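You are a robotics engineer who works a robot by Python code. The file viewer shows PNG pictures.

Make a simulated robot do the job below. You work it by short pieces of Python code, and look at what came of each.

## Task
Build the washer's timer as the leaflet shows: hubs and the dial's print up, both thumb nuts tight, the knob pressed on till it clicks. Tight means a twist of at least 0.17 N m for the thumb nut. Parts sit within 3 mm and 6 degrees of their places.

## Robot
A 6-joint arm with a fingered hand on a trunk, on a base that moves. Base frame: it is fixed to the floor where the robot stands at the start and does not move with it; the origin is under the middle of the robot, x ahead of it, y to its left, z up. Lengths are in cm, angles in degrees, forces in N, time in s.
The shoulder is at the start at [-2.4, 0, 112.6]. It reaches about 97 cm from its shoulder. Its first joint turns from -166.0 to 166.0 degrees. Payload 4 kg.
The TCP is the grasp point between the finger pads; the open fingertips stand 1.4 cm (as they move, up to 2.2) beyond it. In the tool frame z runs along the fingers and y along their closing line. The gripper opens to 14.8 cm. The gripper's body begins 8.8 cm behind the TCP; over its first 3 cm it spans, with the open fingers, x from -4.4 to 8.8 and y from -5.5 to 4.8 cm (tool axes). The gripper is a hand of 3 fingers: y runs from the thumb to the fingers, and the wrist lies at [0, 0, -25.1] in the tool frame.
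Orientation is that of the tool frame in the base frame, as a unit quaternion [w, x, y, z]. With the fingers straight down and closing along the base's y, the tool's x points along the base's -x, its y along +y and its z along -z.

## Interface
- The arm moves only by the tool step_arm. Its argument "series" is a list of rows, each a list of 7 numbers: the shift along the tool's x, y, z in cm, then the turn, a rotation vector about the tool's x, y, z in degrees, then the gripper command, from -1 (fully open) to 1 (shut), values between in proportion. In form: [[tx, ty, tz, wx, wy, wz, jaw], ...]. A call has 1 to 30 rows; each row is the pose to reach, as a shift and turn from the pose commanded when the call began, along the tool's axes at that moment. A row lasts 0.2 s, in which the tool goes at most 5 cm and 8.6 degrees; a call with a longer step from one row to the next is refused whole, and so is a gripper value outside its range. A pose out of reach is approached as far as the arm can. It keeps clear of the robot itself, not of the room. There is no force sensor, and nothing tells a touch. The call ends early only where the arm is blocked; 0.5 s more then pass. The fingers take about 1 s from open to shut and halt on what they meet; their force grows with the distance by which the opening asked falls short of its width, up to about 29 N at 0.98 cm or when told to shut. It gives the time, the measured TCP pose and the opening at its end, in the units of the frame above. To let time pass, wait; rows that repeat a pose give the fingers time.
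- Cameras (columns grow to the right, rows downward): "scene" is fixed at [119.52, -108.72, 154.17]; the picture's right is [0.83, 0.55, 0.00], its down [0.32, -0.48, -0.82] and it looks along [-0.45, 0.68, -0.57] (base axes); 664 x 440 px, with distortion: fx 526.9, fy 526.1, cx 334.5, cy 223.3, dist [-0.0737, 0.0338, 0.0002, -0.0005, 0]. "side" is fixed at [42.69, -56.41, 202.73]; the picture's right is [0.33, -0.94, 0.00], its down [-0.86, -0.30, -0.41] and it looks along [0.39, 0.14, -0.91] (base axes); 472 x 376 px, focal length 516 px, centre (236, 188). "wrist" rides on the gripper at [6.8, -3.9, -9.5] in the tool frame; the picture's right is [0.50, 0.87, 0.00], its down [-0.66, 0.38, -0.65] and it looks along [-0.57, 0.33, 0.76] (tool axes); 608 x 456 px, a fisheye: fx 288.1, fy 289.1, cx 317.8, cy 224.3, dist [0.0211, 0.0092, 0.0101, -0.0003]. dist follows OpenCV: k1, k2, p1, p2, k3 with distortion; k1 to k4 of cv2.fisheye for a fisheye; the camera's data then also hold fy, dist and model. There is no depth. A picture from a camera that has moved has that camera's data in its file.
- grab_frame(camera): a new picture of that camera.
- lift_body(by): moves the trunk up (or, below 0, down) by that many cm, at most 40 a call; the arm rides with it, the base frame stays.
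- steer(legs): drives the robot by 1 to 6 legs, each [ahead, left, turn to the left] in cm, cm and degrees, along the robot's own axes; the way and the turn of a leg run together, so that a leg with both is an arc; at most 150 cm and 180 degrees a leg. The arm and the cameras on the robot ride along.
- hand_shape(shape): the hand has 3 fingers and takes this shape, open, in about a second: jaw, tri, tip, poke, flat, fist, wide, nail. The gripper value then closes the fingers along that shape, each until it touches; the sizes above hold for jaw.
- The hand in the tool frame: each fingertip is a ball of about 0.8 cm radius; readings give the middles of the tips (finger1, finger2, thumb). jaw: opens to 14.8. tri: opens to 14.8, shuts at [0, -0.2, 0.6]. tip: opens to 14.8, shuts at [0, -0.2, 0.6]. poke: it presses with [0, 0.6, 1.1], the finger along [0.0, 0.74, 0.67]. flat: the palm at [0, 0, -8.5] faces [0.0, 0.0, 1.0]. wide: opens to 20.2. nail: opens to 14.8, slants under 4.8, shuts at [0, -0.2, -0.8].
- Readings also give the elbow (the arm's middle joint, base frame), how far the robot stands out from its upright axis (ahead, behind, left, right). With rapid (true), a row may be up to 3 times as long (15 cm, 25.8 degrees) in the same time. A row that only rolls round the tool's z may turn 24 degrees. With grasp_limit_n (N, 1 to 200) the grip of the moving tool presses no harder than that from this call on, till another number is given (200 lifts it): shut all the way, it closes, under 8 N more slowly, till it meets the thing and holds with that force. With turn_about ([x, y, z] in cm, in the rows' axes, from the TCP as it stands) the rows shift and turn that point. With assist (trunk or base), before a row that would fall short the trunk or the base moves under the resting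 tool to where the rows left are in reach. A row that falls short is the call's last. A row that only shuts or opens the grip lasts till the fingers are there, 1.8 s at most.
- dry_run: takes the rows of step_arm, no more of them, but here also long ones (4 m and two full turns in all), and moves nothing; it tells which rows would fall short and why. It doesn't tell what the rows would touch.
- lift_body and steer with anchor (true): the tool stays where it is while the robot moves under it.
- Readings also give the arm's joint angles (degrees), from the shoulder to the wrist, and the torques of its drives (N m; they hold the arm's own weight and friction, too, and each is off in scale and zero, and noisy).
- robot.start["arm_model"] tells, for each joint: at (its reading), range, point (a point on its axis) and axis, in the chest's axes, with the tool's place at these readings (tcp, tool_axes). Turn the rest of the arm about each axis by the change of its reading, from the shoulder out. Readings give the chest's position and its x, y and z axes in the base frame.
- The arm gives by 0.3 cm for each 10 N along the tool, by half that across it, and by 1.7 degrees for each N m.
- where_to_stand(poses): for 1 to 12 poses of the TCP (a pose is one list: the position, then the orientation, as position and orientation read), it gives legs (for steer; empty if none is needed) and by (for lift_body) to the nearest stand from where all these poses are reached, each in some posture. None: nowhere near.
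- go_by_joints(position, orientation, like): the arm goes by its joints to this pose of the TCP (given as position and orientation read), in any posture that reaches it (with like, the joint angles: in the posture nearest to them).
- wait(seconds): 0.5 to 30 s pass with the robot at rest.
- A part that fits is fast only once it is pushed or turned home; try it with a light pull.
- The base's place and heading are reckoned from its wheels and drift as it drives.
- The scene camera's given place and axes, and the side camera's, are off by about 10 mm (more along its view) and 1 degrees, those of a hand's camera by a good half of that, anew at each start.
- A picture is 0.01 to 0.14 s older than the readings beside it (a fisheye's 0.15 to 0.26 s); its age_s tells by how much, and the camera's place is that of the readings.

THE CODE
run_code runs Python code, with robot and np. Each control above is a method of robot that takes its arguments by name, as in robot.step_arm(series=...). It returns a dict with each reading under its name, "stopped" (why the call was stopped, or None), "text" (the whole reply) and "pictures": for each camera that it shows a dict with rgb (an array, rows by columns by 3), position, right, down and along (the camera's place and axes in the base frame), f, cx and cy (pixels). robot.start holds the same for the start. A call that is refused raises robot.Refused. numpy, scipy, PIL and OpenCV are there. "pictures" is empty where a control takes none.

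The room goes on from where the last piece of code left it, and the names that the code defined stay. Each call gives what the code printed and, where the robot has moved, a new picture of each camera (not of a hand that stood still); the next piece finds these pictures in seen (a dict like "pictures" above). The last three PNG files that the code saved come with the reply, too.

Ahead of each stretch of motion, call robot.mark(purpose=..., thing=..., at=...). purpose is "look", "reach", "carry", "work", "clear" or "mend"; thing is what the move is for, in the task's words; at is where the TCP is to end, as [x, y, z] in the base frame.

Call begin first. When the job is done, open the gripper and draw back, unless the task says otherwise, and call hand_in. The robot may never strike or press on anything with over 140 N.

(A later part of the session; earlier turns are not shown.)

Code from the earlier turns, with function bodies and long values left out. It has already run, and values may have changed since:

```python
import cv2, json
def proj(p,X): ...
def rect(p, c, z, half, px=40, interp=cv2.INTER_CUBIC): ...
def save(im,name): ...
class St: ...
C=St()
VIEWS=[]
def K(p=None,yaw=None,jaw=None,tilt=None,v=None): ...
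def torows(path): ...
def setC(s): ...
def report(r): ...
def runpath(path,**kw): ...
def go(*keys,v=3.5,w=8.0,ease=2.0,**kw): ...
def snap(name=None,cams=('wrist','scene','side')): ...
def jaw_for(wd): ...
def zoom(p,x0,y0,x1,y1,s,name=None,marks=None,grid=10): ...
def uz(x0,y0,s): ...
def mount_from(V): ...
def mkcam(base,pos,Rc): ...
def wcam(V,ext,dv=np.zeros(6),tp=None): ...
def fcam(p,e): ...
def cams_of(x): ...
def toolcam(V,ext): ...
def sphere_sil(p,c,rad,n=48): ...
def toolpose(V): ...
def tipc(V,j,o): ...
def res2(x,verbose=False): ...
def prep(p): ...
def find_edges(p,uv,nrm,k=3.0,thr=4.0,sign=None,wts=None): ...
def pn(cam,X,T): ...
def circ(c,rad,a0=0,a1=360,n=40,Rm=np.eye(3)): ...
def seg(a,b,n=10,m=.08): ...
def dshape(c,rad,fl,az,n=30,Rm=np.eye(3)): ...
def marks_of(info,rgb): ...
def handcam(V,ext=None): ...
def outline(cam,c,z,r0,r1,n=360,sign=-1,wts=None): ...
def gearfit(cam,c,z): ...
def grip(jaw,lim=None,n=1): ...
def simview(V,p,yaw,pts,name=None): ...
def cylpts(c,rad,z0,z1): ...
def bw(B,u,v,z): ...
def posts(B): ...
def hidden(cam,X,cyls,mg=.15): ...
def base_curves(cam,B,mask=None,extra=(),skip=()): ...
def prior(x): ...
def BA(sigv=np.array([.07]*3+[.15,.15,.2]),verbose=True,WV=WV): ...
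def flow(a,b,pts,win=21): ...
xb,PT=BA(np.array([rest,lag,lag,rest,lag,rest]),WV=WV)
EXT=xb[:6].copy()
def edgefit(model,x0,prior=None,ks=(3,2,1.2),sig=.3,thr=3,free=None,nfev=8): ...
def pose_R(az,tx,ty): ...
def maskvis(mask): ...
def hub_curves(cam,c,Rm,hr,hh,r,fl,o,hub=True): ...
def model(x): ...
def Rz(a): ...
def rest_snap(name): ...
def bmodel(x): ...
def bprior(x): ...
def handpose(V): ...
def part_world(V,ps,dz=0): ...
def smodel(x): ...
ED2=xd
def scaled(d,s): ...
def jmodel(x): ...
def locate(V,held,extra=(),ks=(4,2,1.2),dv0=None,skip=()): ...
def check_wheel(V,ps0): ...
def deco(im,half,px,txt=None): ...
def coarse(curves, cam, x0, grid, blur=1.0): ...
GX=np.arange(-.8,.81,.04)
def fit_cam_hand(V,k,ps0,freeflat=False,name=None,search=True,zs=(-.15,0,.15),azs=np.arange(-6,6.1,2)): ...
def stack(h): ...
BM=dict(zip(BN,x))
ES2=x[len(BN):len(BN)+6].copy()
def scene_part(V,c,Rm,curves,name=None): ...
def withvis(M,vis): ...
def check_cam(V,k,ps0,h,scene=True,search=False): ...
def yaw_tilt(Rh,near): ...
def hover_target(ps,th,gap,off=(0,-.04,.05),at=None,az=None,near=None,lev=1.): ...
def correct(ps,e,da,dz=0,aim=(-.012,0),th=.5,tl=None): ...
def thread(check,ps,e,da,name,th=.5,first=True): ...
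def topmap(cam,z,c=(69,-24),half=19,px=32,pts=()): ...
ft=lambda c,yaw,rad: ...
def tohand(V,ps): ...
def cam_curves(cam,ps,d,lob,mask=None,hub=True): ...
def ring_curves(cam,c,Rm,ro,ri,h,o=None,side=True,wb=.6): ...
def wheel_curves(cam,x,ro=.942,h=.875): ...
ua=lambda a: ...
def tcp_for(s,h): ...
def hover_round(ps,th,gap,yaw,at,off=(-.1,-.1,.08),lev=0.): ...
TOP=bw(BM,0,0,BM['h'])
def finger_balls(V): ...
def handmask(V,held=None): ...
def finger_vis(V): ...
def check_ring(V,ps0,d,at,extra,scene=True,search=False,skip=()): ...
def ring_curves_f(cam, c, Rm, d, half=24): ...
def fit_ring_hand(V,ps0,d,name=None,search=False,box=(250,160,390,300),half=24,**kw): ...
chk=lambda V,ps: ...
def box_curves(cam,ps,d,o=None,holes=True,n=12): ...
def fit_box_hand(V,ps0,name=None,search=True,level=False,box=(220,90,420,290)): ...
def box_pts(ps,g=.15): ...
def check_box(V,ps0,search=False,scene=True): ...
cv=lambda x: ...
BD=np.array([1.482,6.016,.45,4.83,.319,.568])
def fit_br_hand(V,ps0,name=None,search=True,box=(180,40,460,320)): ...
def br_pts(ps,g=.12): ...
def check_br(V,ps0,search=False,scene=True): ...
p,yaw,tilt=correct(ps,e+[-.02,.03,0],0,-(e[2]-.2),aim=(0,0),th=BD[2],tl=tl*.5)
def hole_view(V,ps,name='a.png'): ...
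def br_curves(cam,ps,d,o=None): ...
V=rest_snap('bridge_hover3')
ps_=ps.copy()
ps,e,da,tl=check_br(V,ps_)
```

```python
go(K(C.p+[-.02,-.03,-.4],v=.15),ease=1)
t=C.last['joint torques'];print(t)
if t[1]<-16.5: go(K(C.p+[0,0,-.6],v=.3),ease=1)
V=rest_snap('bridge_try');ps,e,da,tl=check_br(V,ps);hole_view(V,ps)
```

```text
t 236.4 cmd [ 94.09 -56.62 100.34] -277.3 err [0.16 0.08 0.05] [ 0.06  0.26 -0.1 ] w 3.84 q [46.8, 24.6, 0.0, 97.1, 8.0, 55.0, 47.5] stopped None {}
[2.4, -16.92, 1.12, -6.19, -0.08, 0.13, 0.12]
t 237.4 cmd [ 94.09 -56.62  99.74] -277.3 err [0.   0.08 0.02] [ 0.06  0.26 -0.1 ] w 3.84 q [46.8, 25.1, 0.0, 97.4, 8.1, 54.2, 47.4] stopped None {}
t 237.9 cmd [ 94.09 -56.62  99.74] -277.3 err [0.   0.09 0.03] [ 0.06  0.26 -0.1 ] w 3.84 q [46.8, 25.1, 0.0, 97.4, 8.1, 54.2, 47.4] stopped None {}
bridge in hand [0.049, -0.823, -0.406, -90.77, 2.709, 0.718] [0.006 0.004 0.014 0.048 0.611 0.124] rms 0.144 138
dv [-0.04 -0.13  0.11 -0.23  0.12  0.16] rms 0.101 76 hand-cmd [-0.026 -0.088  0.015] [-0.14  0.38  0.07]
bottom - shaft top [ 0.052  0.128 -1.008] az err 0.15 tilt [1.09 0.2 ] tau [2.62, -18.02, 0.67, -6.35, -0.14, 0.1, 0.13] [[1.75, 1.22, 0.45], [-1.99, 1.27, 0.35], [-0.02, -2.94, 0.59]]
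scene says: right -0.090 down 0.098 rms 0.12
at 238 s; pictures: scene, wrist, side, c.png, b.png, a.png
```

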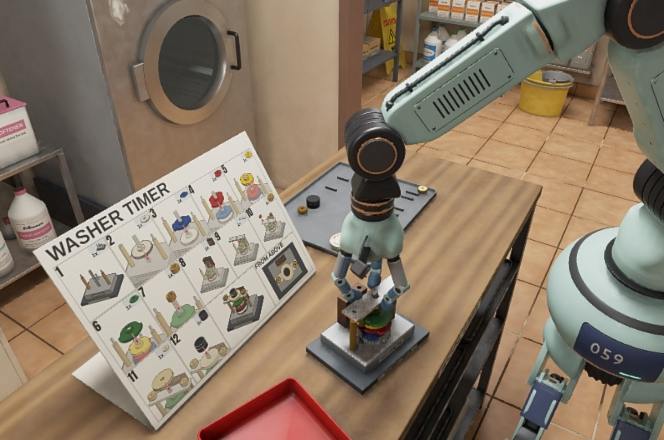

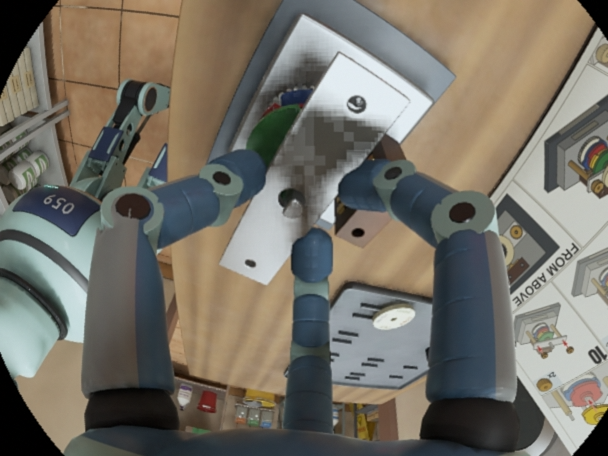

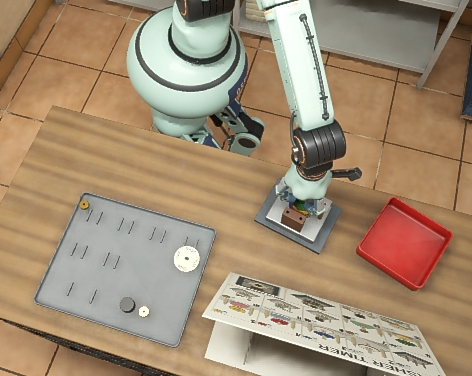

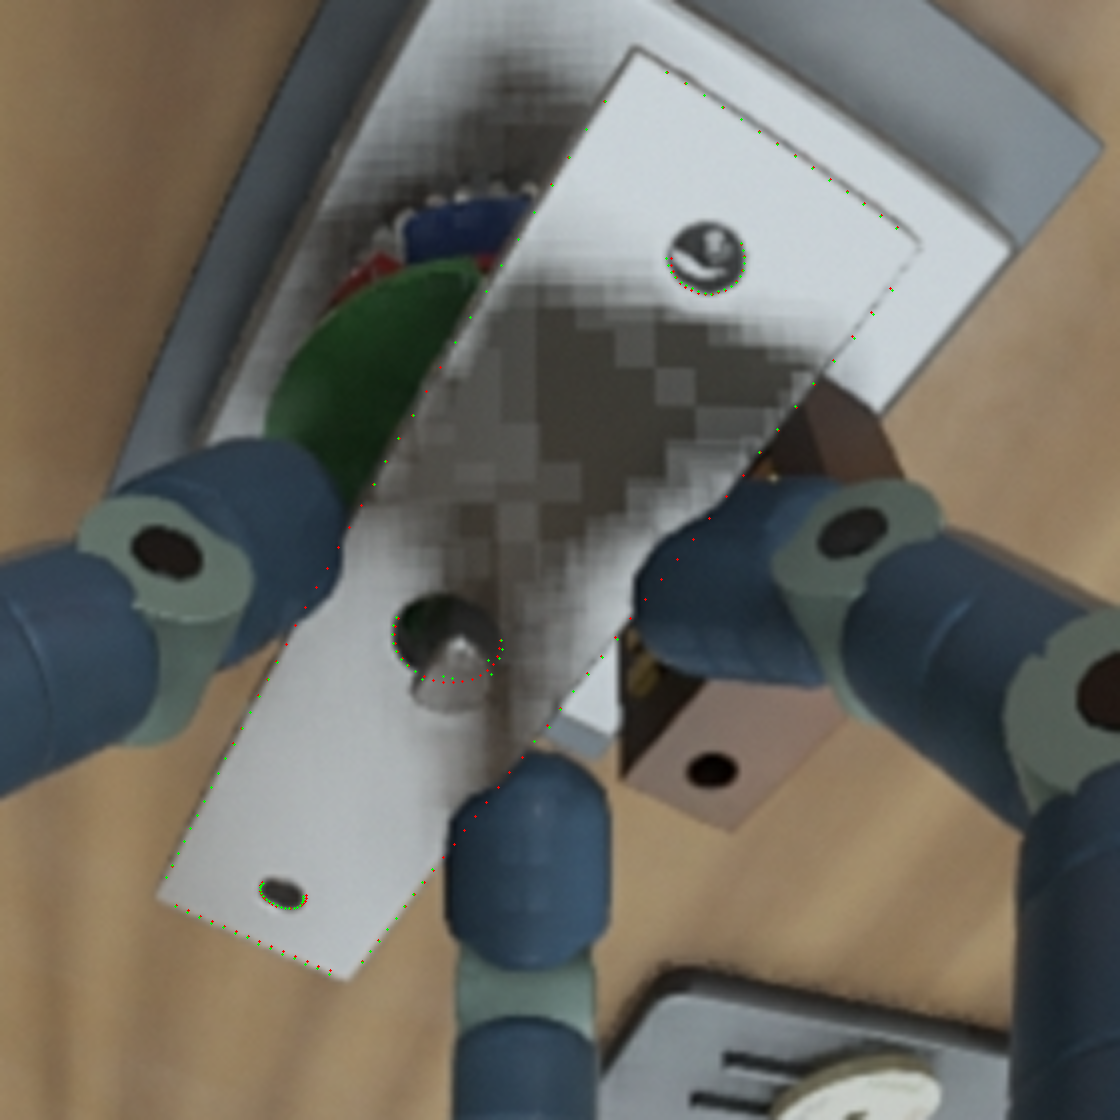

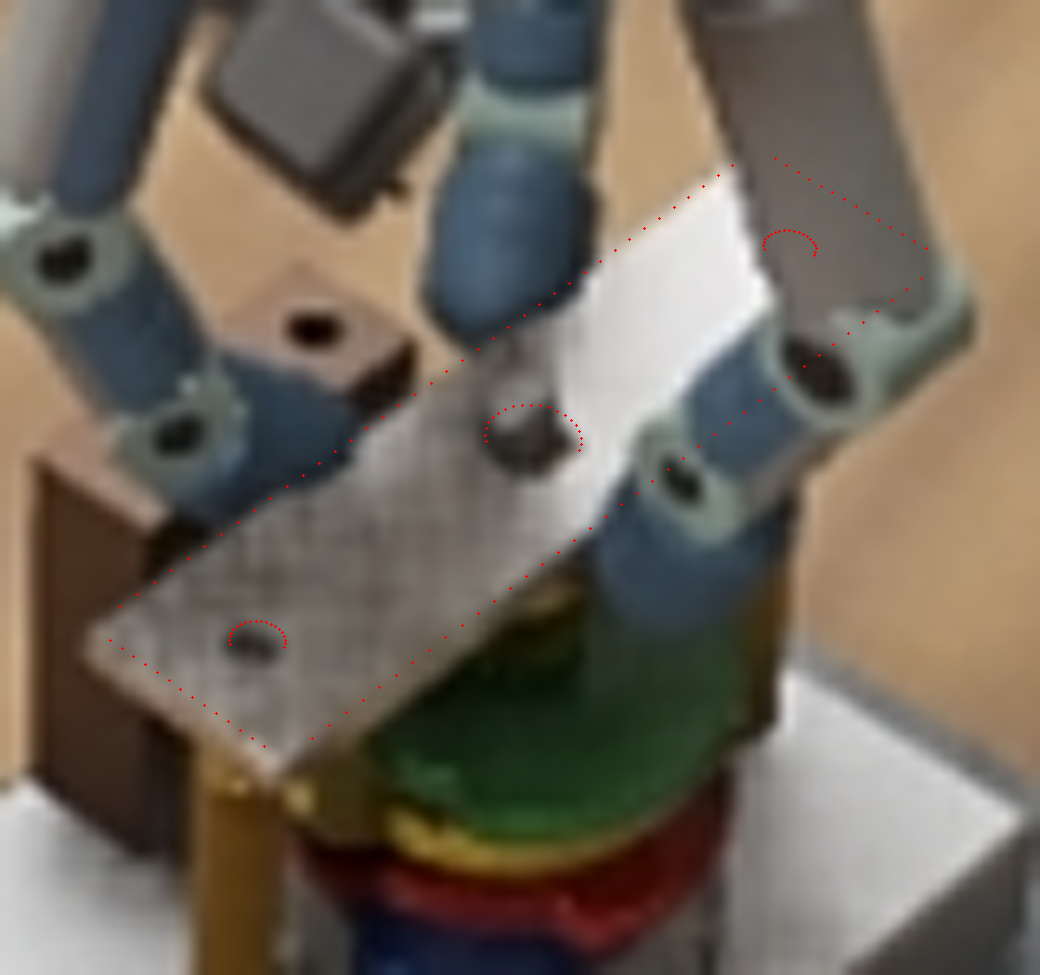

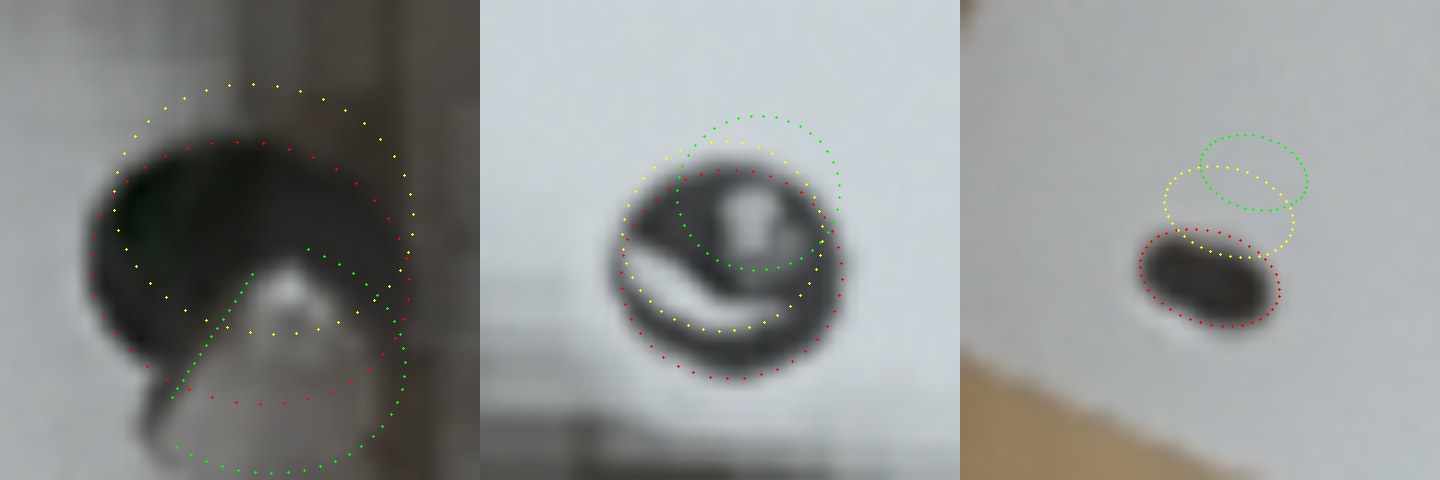

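```python
p,yaw,tilt=correct(ps,np.array([.06,.06,0]),.4,0,aim=(0,0),th=BD[2],tl=np.array([.6,.1]))
go(K(p+[0,0,-.1],yaw,tilt=tilt,v=.15),K(p+[0,0,-.65],v=.2),ease=1)
t=C.last['joint torques'];print(t,C.last['fingertips'])
if t[1]<-16.5: go(K(p+[0,0,-1.47],v=.35),ease=1)
V=rest_snap('bridge_down');ps,e,da,tl=check_br(V,ps);hole_view(V,ps)
```

```text
t 239.2 cmd [ 94.02 -56.68  99.08] -277.7 err [ 0.07  0.05 -0.06] [-0.08  0.05 -0.11] w 3.84 q [47.0, 26.1, 0.0, 97.1, 8.9, 53.9, 47.1] stopped None {}
[2.73, -17.72, 0.72, -6.41, -0.14, -0.01, 0.17] [[1.75, 1.22, 0.45], [-1.99, 1.27, 0.35], [-0.02, -2.94, 0.59]]
t 240.3 cmd [ 94.02 -56.68  98.26] -277.7 err [0.07 0.03 0.09] [-0.08  0.05 -0.11] w 3.85 q [46.9, 26.6, 0.0, 97.5, 9.0, 53.0, 47.1] stopped None {}
t 240.8 cmd [ 94.02 -56.68  98.26] -277.7 err [0.07 0.03 0.1 ] [-0.17 -0.03 -0.11] w 3.86 q [46.9, 26.6, 0.0, 97.5, 9.0, 53.1, 47.0] stopped None {}
bridge in hand [0.055, -0.828, -0.317, -90.575, 2.346, 0.597] [0.006 0.004 0.013 0.048 0.581 0.128] rms 0.149 129
dv [-0.08 -0.17  0.02 -0.31  0.17  0.05] rms 0.09 71 hand-cmd [ 0.014 -0.108  0.111] [-0.48  0.21 -0.03]
bottom - shaft top [ 0.04   0.049 -2.289] az err -0.15 tilt [-0.06  0.36] tau [2.33, -15.6, 0.57, -5.09, -0.09, 0.05, 0.12] [[1.75, 1.22, 0.45], [-1.99, 1.27, 0.35], [-0.02, -2.94, 0.59]]
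scene says: right -0.069 down 0.051 rms 0.22
at 241 s; pictures: scene, wrist, side, c.png, b.png, a.png
```

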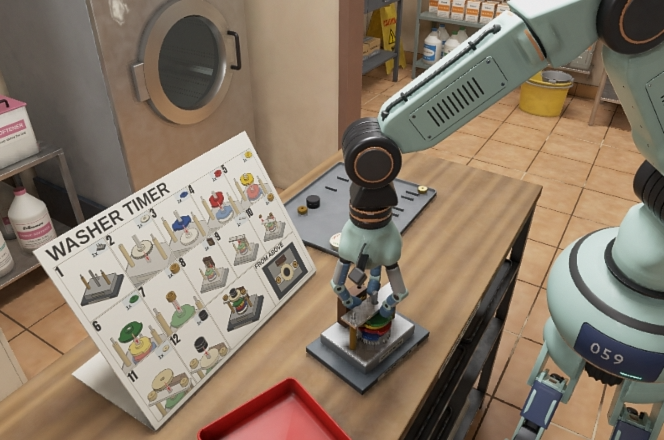

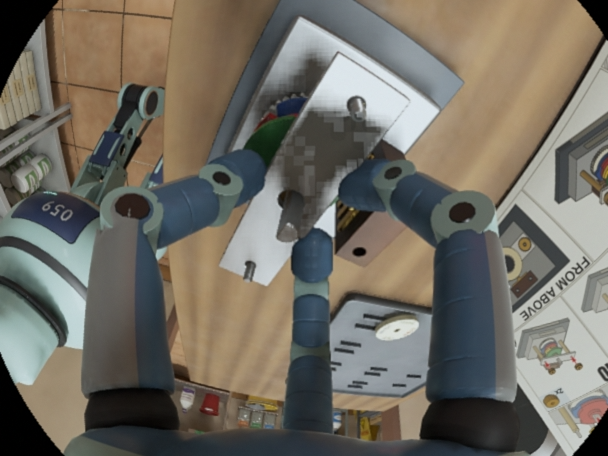

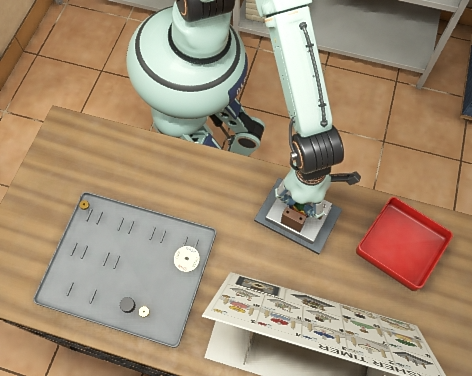

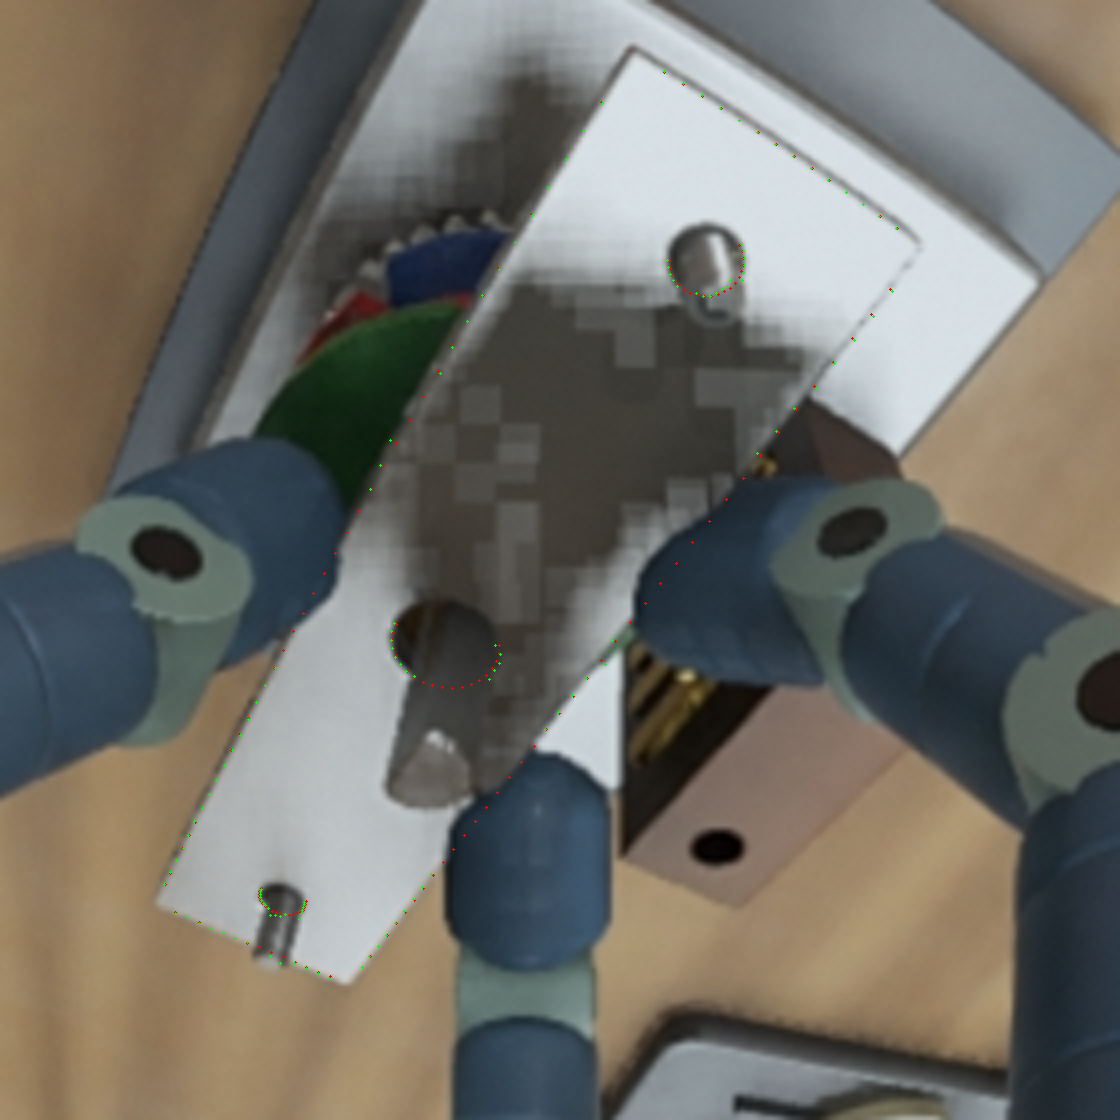

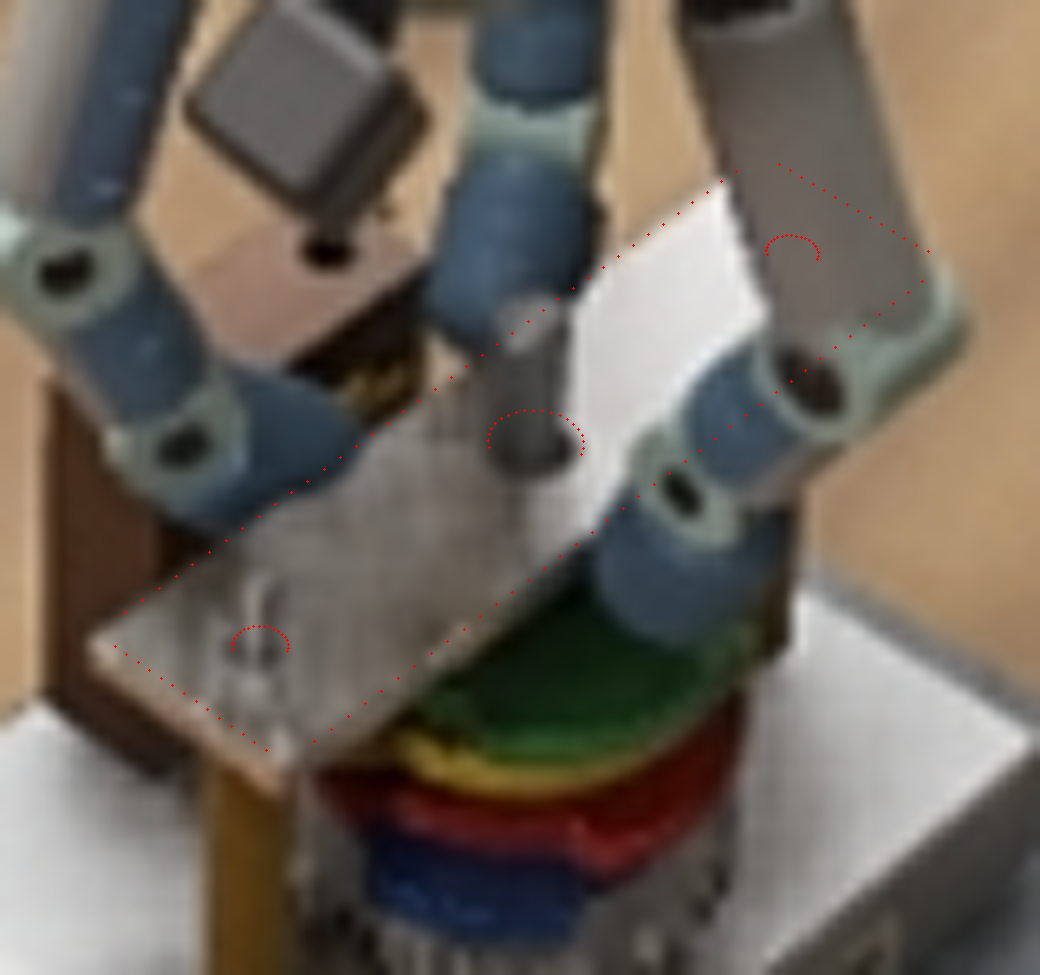

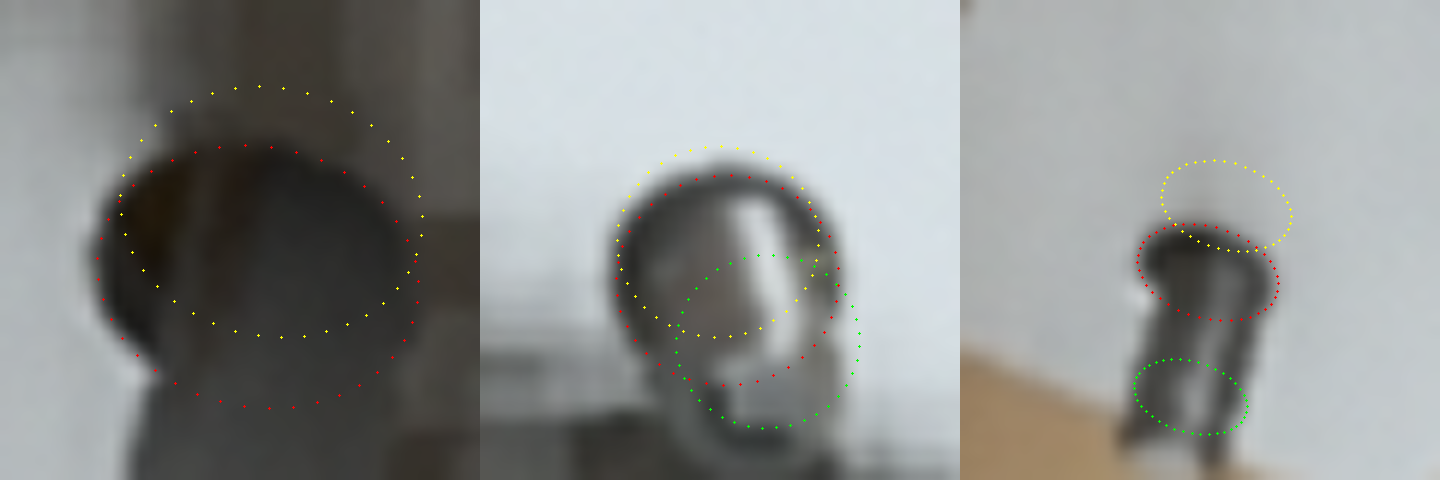

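```python
byname=lambda nm:[v for v in VIEWS if v['name']==nm][-1]
ims=[]
for nm in ['switch_lift','spacer_pre','spacer_pre2','spacer_lift','green_pre','green_lift2','spacer_tip1']:
    Vv=byname(nm);cam=wcam(Vv,EXT,tp=Vv['tp'])
    cv=lambda x:ring_curves(cam,[x[0],x[1],88.37+x[2]],np.eye(3),x[3],x[4],x[2])
    x0=coarse(cv,cam,[60.44,-32.7,1.25,1.13,.26],{0:GX,1:GX})
    x,inf=edgefit(cv,x0,lambda x:(x[2:3]-1.25)/.3,ks=(2.5,1.5,1.2),thr=2);print(nm,x.round(3),inf['sd'].round(3),round(inf['rms'],2))
    u,v=proj(cam,[x[0],x[1],89]).astype(int);u=min(u,608-30);ims.append(zoom(Vv['wrist'],u-30,v-30,u+30,v+30,4,None,marks_of(inf,Vv['wrist']['rgb'])))
save(np.hstack(ims[:6]),'a.png')
ims=[]
for nm in ['spacer_pre','spacer_lift','yellow_pre','yellow_regrip','blue_pre','wheel_pre','green_mid','switch_pre']:
    Vv=byname(nm);cam=wcam(Vv,EXT,tp=Vv['tp']);print(nm,proj(cam,PT['nut1']).round(),cam['position'].round(1))
    im=rect(cam,PT['nut1'],89.1,4.5,40).copy();cv2.putText(im,nm,(2,14),0,.5,(255,0,0),1);cv2.circle(im,(180,180),46,(255,0,255),1);ims.append(im)
save(np.vstack([np.hstack(ims[:4]),np.hstack(ims[4:])]),'b.png')
```

```text
switch_lift [ 60.369 -32.703   1.048   1.073   0.254] [0.009 0.013 0.041 0.005 0.004] 0.15
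spacer_pre [ 60.29  -32.62    1.309   1.045   0.266] [0.012 0.012 0.015 0.005 0.004] 0.15
spacer_pre2 [ 60.462 -32.691   1.331   1.048   0.265] [0.013 0.011 0.016 0.005 0.004] 0.14
spacer_lift [ 60.421 -32.68    1.318   1.042   0.266] [0.011 0.01  0.013 0.005 0.003] 0.12
green_pre [ 60.362 -32.723   1.187   1.115   0.247] [0.02  0.008 0.017 0.007 0.007] 0.32
green_lift2 [ 60.359 -32.636   1.173   1.085   0.113] [0.021 0.019 0.017 0.014 0.016] 0.11
spacer_tip1 [ 60.152 -32.842   1.151   1.197   0.275] [0.014 0.013 0.015 0.007 0.003] 0.16
spacer_pre [ 29. 134.] [ 69.7 -23.8 101.4]
spacer_lift [ 36. 165.] [ 69.7 -24.4 100.9]
yellow_pre [347. -37.] [ 76.9  -8.2 100.3]
yellow_regrip [ 317. -110.] [ 77.8 -12.5  99.3]
blue_pre [547. 114.] [69.  -5.3 99.5]
Traceback (most recent call last):
  File "code119", line 13, in <module>
    Vv=byname(nm);cam=wcam(Vv,EXT,tp=Vv['tp']);print(nm,proj(cam,PT['nut1']).round(),cam['position'].round(1))
                                     ~~^^^^^^
KeyError: 'tp'
at 241 s; pictures: a.png
```

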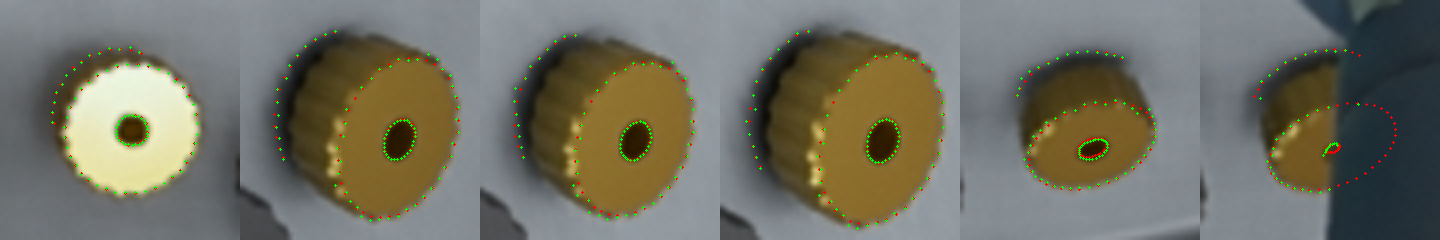

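```python
def yel(cam):
    c=dict(cam);im=cam['rgb'].astype(float);y=np.clip((im[...,0]-im[...,2])/(im.sum(-1)+30)*600+60,0,255)
    c['rgb']=np.repeat(y[...,None],3,-1).astype(np.uint8)
    for k in list(c):
        if k not in('rgb','position','right','down','along','f','fy','cx','cy','dist','model'): c.pop(k)
    return c
ims=[]
for nm in ['switch_lift','spacer_pre','spacer_pre2','spacer_lift','green_pre']:
    Vv=byname(nm);cam=yel(wcam(Vv,EXT,tp=Vv['tp']))
    u,v=proj(cam,[60.4,-32.7,89]).astype(int);u=min(u,608-30);ims.append(np.vstack([zoom(cam,u-30,v-30,u+30,v+30,5),zoom(Vv['wrist'],u-30,v-30,u+30,v+30,5,None,[(proj(cam,circ([60.38,-32.68,z],1.08)[0]),(255,0,0)) for z in (88.37,89.37)])]))
save(np.hstack(ims),'a.png')
```

```text
at 241 s; pictures: a.png
```

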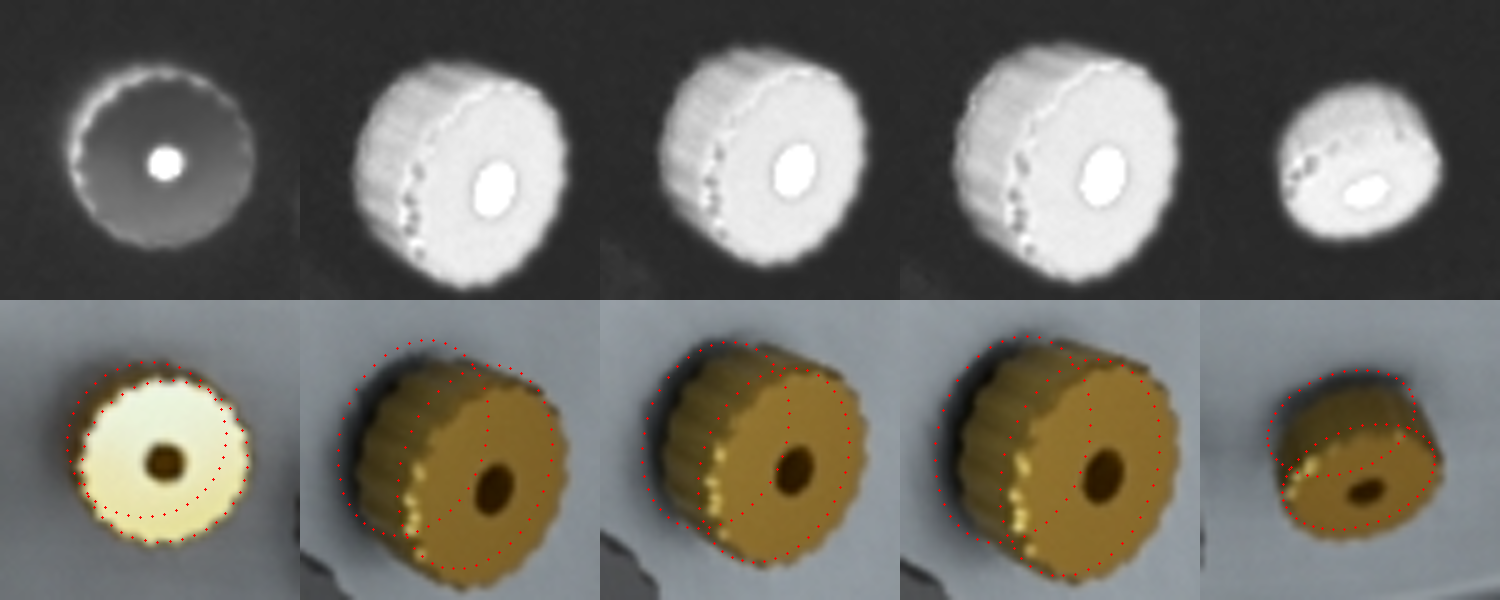

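```python
ims=[]
for nm in ['spacer_pre','spacer_lift','blue_pre','wheel_pre','green_mid','switch_pre','v1','v2']:
    Vv=byname(nm);cam=wcam(Vv,EXT,tp=Vv.get('tp') or toolpose(Vv));print(nm,proj(cam,PT['nut1']).round(),cam['position'].round(1))
    im=rect(cam,PT['nut1'],89.1,4.5,40).copy();cv2.putText(im,nm,(2,14),0,.5,(255,0,0),1);cv2.circle(im,(180,180),43,(255,0,255),1);ims.append(im)
save(np.vstack([np.hstack(ims[:4]),np.hstack(ims[4:])]),'b.png')
sd=fcam(V['side'],ED2);im=rect(sd,PT['nut1'],89.1,4.5,60).copy();cv2.circle(im,(270,270),64,(255,0,255),1)
sc=fcam(V['scene'],ES2);im2=rect(sc,PT['nut1'],89.1,4.5,60).copy();cv2.circle(im2,(270,270),64,(255,0,255),1);save(np.hstack([im,im2]),'a.png')
```

```text
spacer_pre [ 29. 134.] [ 69.7 -23.8 101.4]
spacer_lift [ 36. 165.] [ 69.7 -24.4 100.9]
blue_pre [547. 114.] [69.  -5.3 99.5]
wheel_pre [142. 326.] [ 82.9 -33.2  99.6]
green_mid [313. 350.] [ 77.4 -35.3 101.4]
switch_pre [520. 309.] [ 52.8 -39.  106. ]
v1 [106.  11.] [ 88.  -25.4 115.5]
v2 [162. 245.] [ 82.  -32.1 107.4]
at 241 s; pictures: b.png, a.png
```

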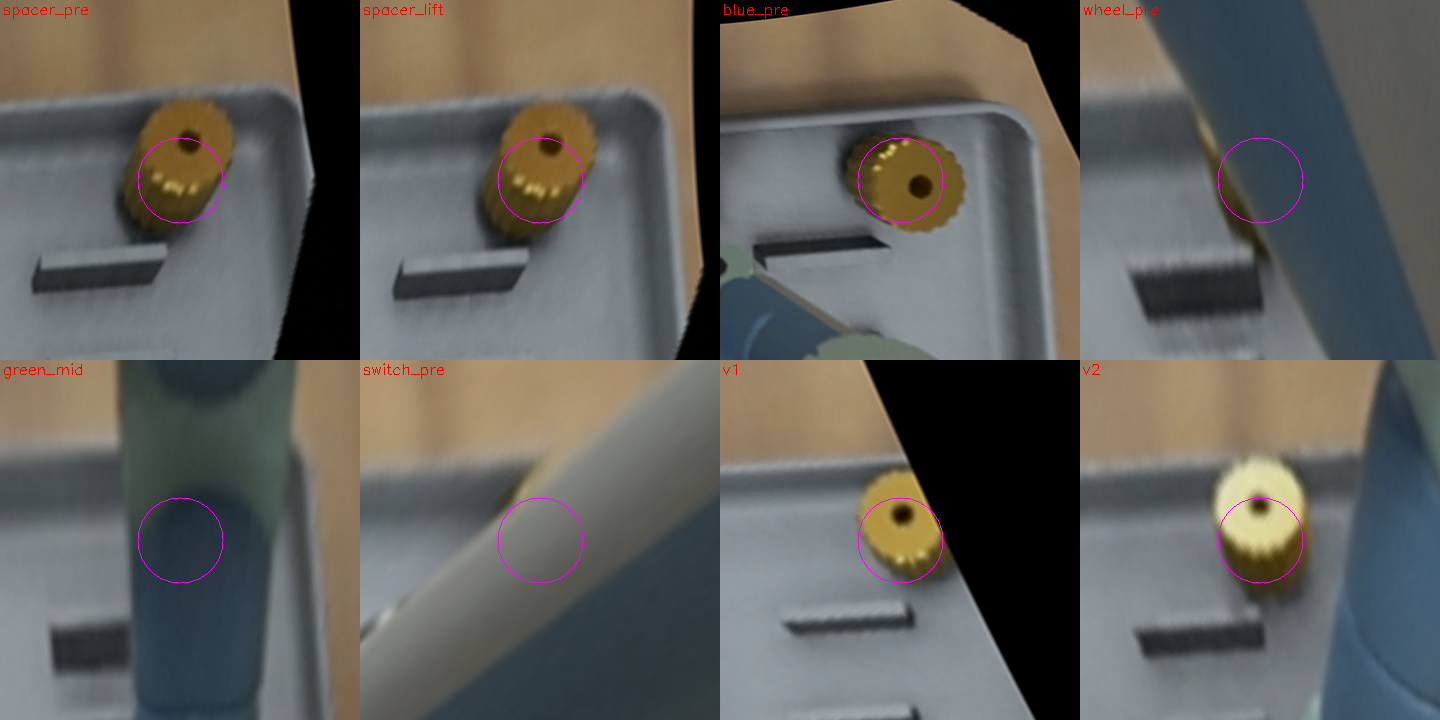

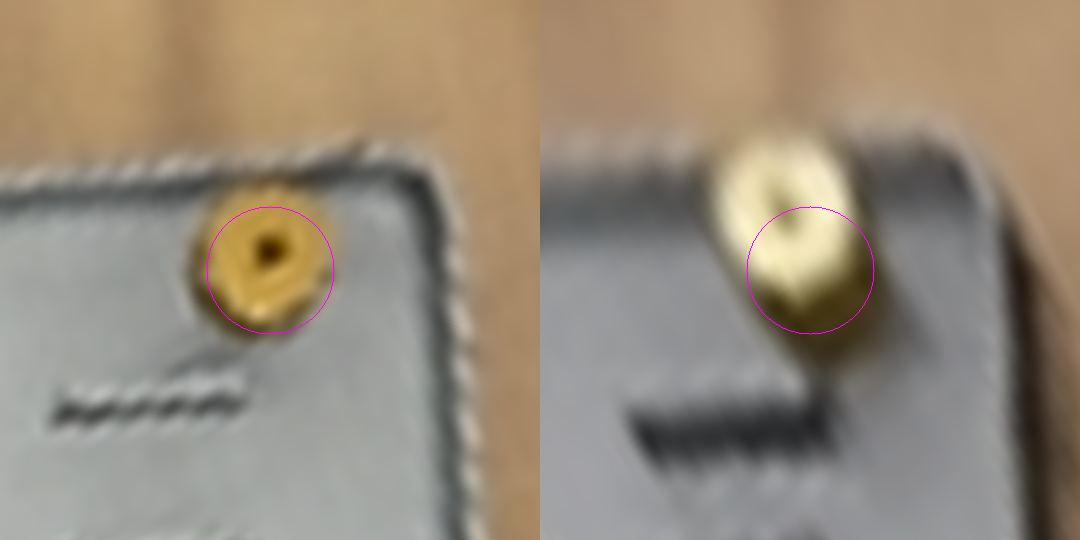

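```python
robot.mark(purpose='clear',thing='bridge plate',at=[94.02,-56.68,102.0])
grip(jaw_for(5.2))
go(K([C.p[0],C.p[1],102.0],v=2.5),ease=1)
Vs=snap('bridge_seated');Vs['tp']=toolpose(Vs);save(Vs['wrist']['rgb'],'b.png');zoom(Vs['scene'],330,270,420,360,10,'c.png')
robot.mark(purpose='reach',thing='thumb nut',at=[60.35,-32.7,90.05])
go(K([84,-44,102.5],-228,jaw=jaw_for(3.4),tilt=[0,0]),K([64,-33.3,96],-135),K([60.3,-32.7,92.3],-120,v=2),w=8.2)
V=rest_snap('nutA_pre');print(V['r']['joint torques'],V['r']['fingertips'])
ND=(1.06,.26,.95)
def nut_curves(cam,c,Rm,o=None,bottom=True):
    M=ring_curves(cam,c,Rm,ND[0],ND[1],ND[2] if bottom else 0,o,wb=.4);M[1]=(*M[1][:3],dict(w=1.5));return M
def fit_nut_hand(V,ps0,name=None,search=True,level=False,box=(250,130,390,270),mask=True):
    h=handcam(V);o=dict(vis=maskvis(handmask(V))) if mask else {};cv=lambda x:nut_curves(h,x[:3],pose_R(0,x[3],x[4]),o)
    p0=np.r_[ps0[:3],ps0[4:6]]
    x0=coarse(cv,h,p0,{0:GX[8:33],1:GX[8:33],2:(-.15,0,.15)}) if search else p0
    x,inf=edgefit(cv,x0,lambda x:np.r_[(x[3:5]-p0[3:5])/(.3 if level else 3),(x[2]-p0[2])/.15],ks=(2,1.5,1.2),thr=1.5)
    ps=np.r_[x[:3],0,x[3:]];print('nut in hand',ps.round(3).tolist(),inf['sd'].round(3),'rms',round(inf['rms'],3),inf['n'])
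    if name: zoom(V['wrist'],*box,7,name,marks_of(inf,V['wrist']['rgb']))
    return ps
ps=tohand(V,[60.38,-32.68,89.66,0,0,0]);ps[3:]=0;print(ps);ps=fit_nut_hand(V,ps,'a.png',level=True,box=(250,110,390,250))
```

```text
t 241.8 cmd [ 94.02 -56.68  98.26] -277.7 err [ 0.08  0.05 -0.08] [-0.08  0.05 -0.27] w 5.17 q [46.8, 26.7, 0.0, 97.6, 9.0, 52.9, 47.1] stopped None {}
[[3.05, 1.7, 0.62], [-2.93, 1.72, 0.57], [0.02, -3.37, 0.64]]
t 242.9 cmd [ 94.02 -56.68 102.  ] -277.7 err [0.17 0.15 0.08] [-0.08  0.05 -0.27] w 5.17 q [47.4, 23.6, 0.0, 95.7, 8.5, 57.9, 47.4] stopped None {}
t 247.9 cmd [ 60.3 -32.7  92.3] -120.0 err [-0.14  0.08  0.11] [-0.26 -0.02 -0.41] w 3.26 q [81.2, 65.8, 0.0, 39.6, 8.0, 73.5, -141.5] stopped None {}
t 248.4 cmd [ 60.3 -32.7  92.3] -120.0 err [-0.14  0.09  0.09] [-0.26 -0.02 -0.51] w 3.26 q [81.2, 65.8, 0.0, 39.7, 8.0, 73.4, -141.4] stopped None {}
[4.52, -25.96, 0.89, -6.81, -0.21, 0.04, 0.15] [[2.09, 1.31, 0.61], [-2.19, 1.2, 0.61], [0.02, -2.54, 0.58]]
[-0.05732051  0.05928203 -2.64        0.          0.          0.        ]
nut in hand [-0.055, 0.157, -2.698, 0.0, 0.044, -0.048] [0.021 0.012 0.038 0.279 0.274] rms 0.209 76
at 248 s; pictures: scene, wrist, side, b.png, c.png, a.png
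```

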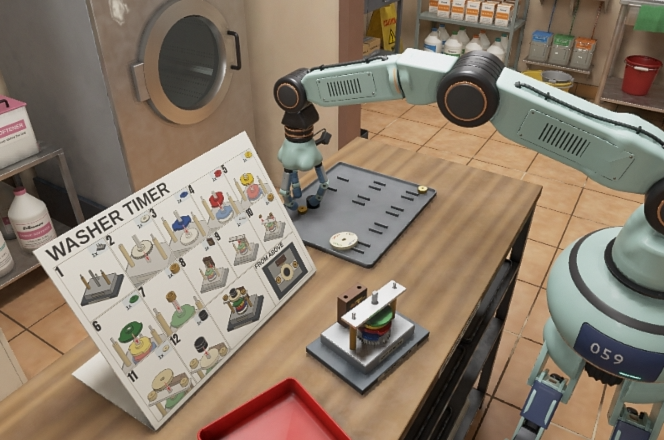

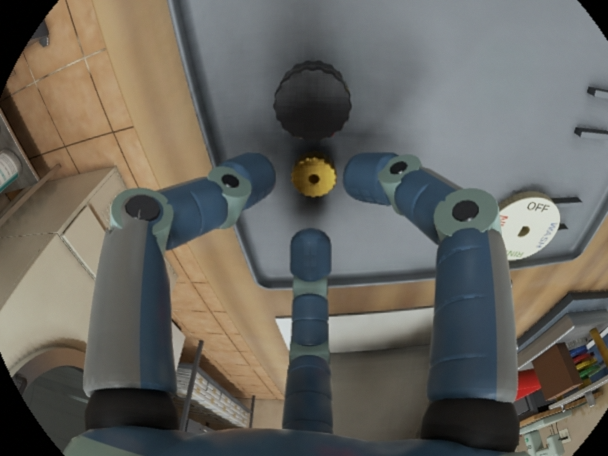

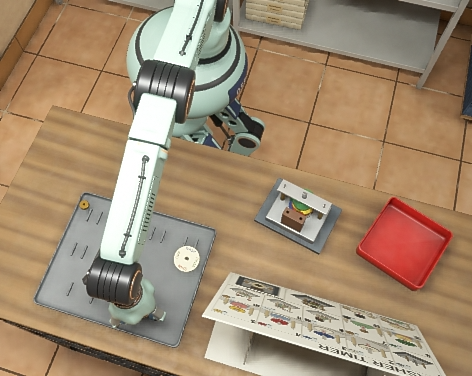

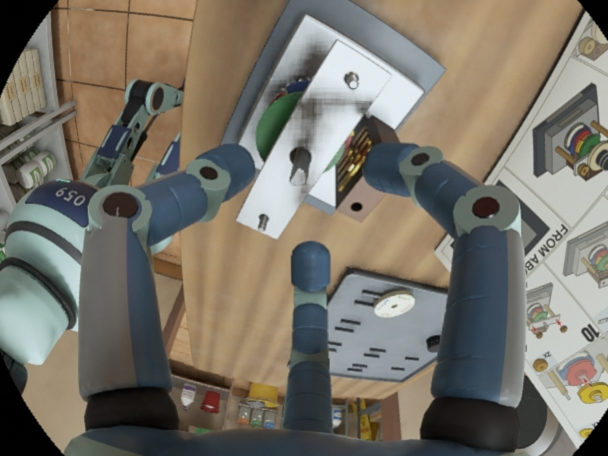

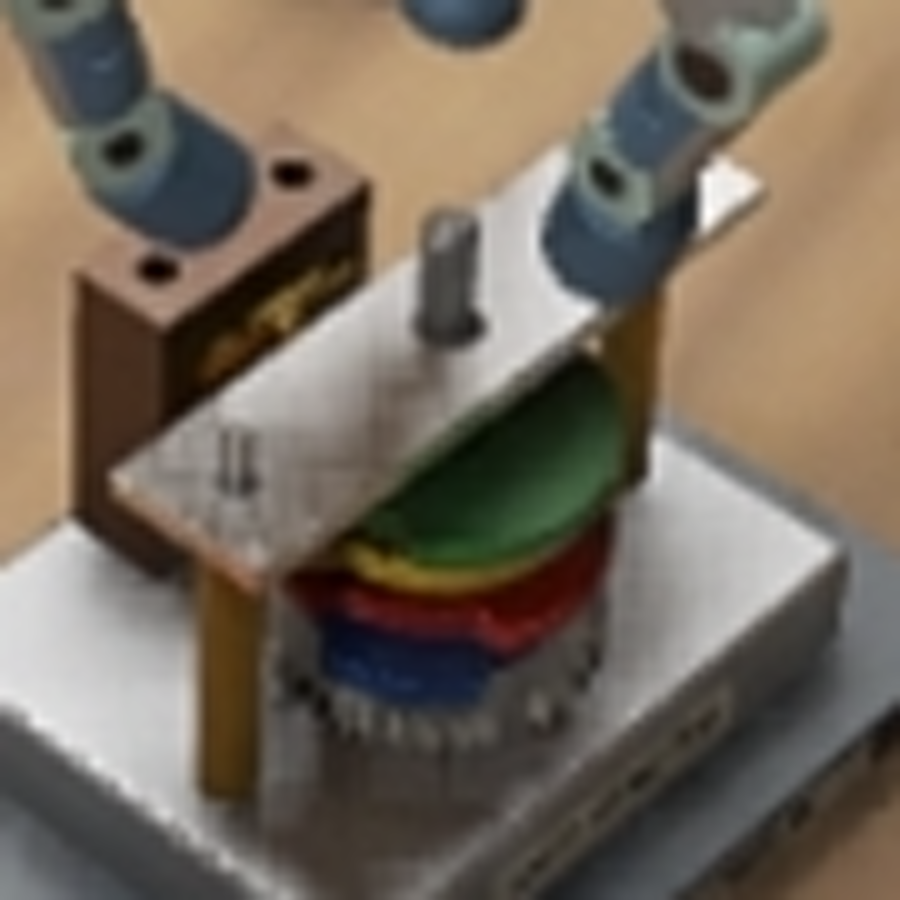

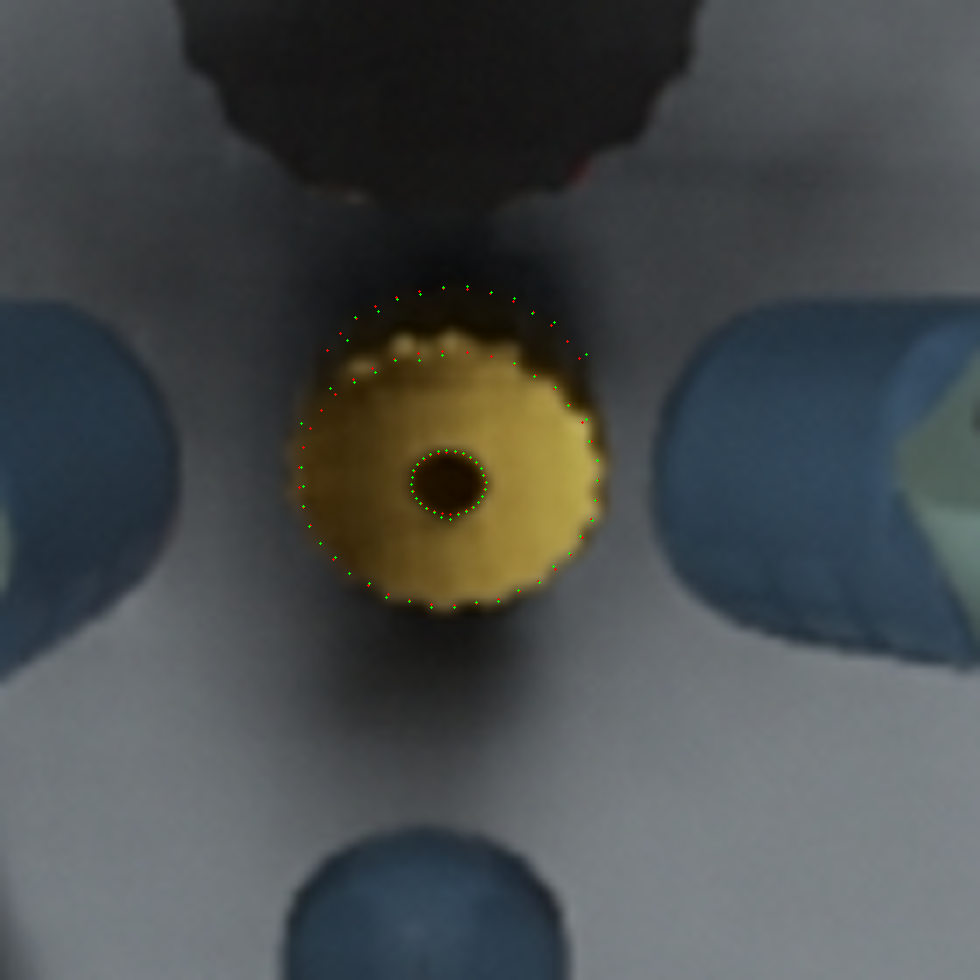

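```python
go(K([C.p[0],C.p[1],89.98],v=.9),ease=1)
print(C.last['joint torques'],C.last['fingertips'])
grip(1,lim=9)
V=rest_snap('nutA_closed');print(V['r']['joint torques'],V['r']['fingertips'])
ps=fit_nut_hand(V,np.array([0.03,.05,-.38,0,0,0]),'a.png',box=(250,130,390,270),mask=False)
```

```text
t 249.4 cmd [ 60.3  -32.7   89.98] -120.0 err [0.12 0.11 0.06] [-0.21  0.14  0.  ] w 3.26 q [80.9, 66.8, 0.0, 41.5, 8.1, 70.6, -142.0] stopped None {}
[4.49, -26.39, 0.82, -6.96, -0.15, -0.08, 0.11] [[2.09, 1.31, 0.61], [-2.19, 1.2, 0.61], [0.02, -2.54, 0.58]]
t 250.5 cmd [ 60.3  -32.7   89.98] -120.0 err [0.11 0.12 0.07] [-0.21  0.14  0.  ] w 1.72 q [80.9, 66.7, 0.0, 41.6, 8.1, 70.6, -142.0] stopped None {}
[[1.47, 0.93, 0.49], [-1.49, 0.89, 0.59], [-0.02, -1.58, 0.64]]
t 251.0 cmd [ 60.3  -32.7   89.98] -120.0 err [0.11 0.12 0.07] [-0.21  0.14  0.  ] w 1.72 q [80.9, 66.7, 0.0, 41.6, 8.1, 70.6, -142.0] stopped None {}
[4.4, -25.8, 0.78, -7.38, -0.21, 0.02, 0.15] [[1.47, 0.93, 0.49], [-1.37, 0.92, 0.64], [0.03, -1.47, 0.58]]
nut in hand [0.014, 0.17, -0.416, 0.0, -0.914, -0.375] [0.027 0.014 0.039 0.59  0.591] rms 0.32 71
at 251 s; pictures: scene, wrist, side, a.png
```

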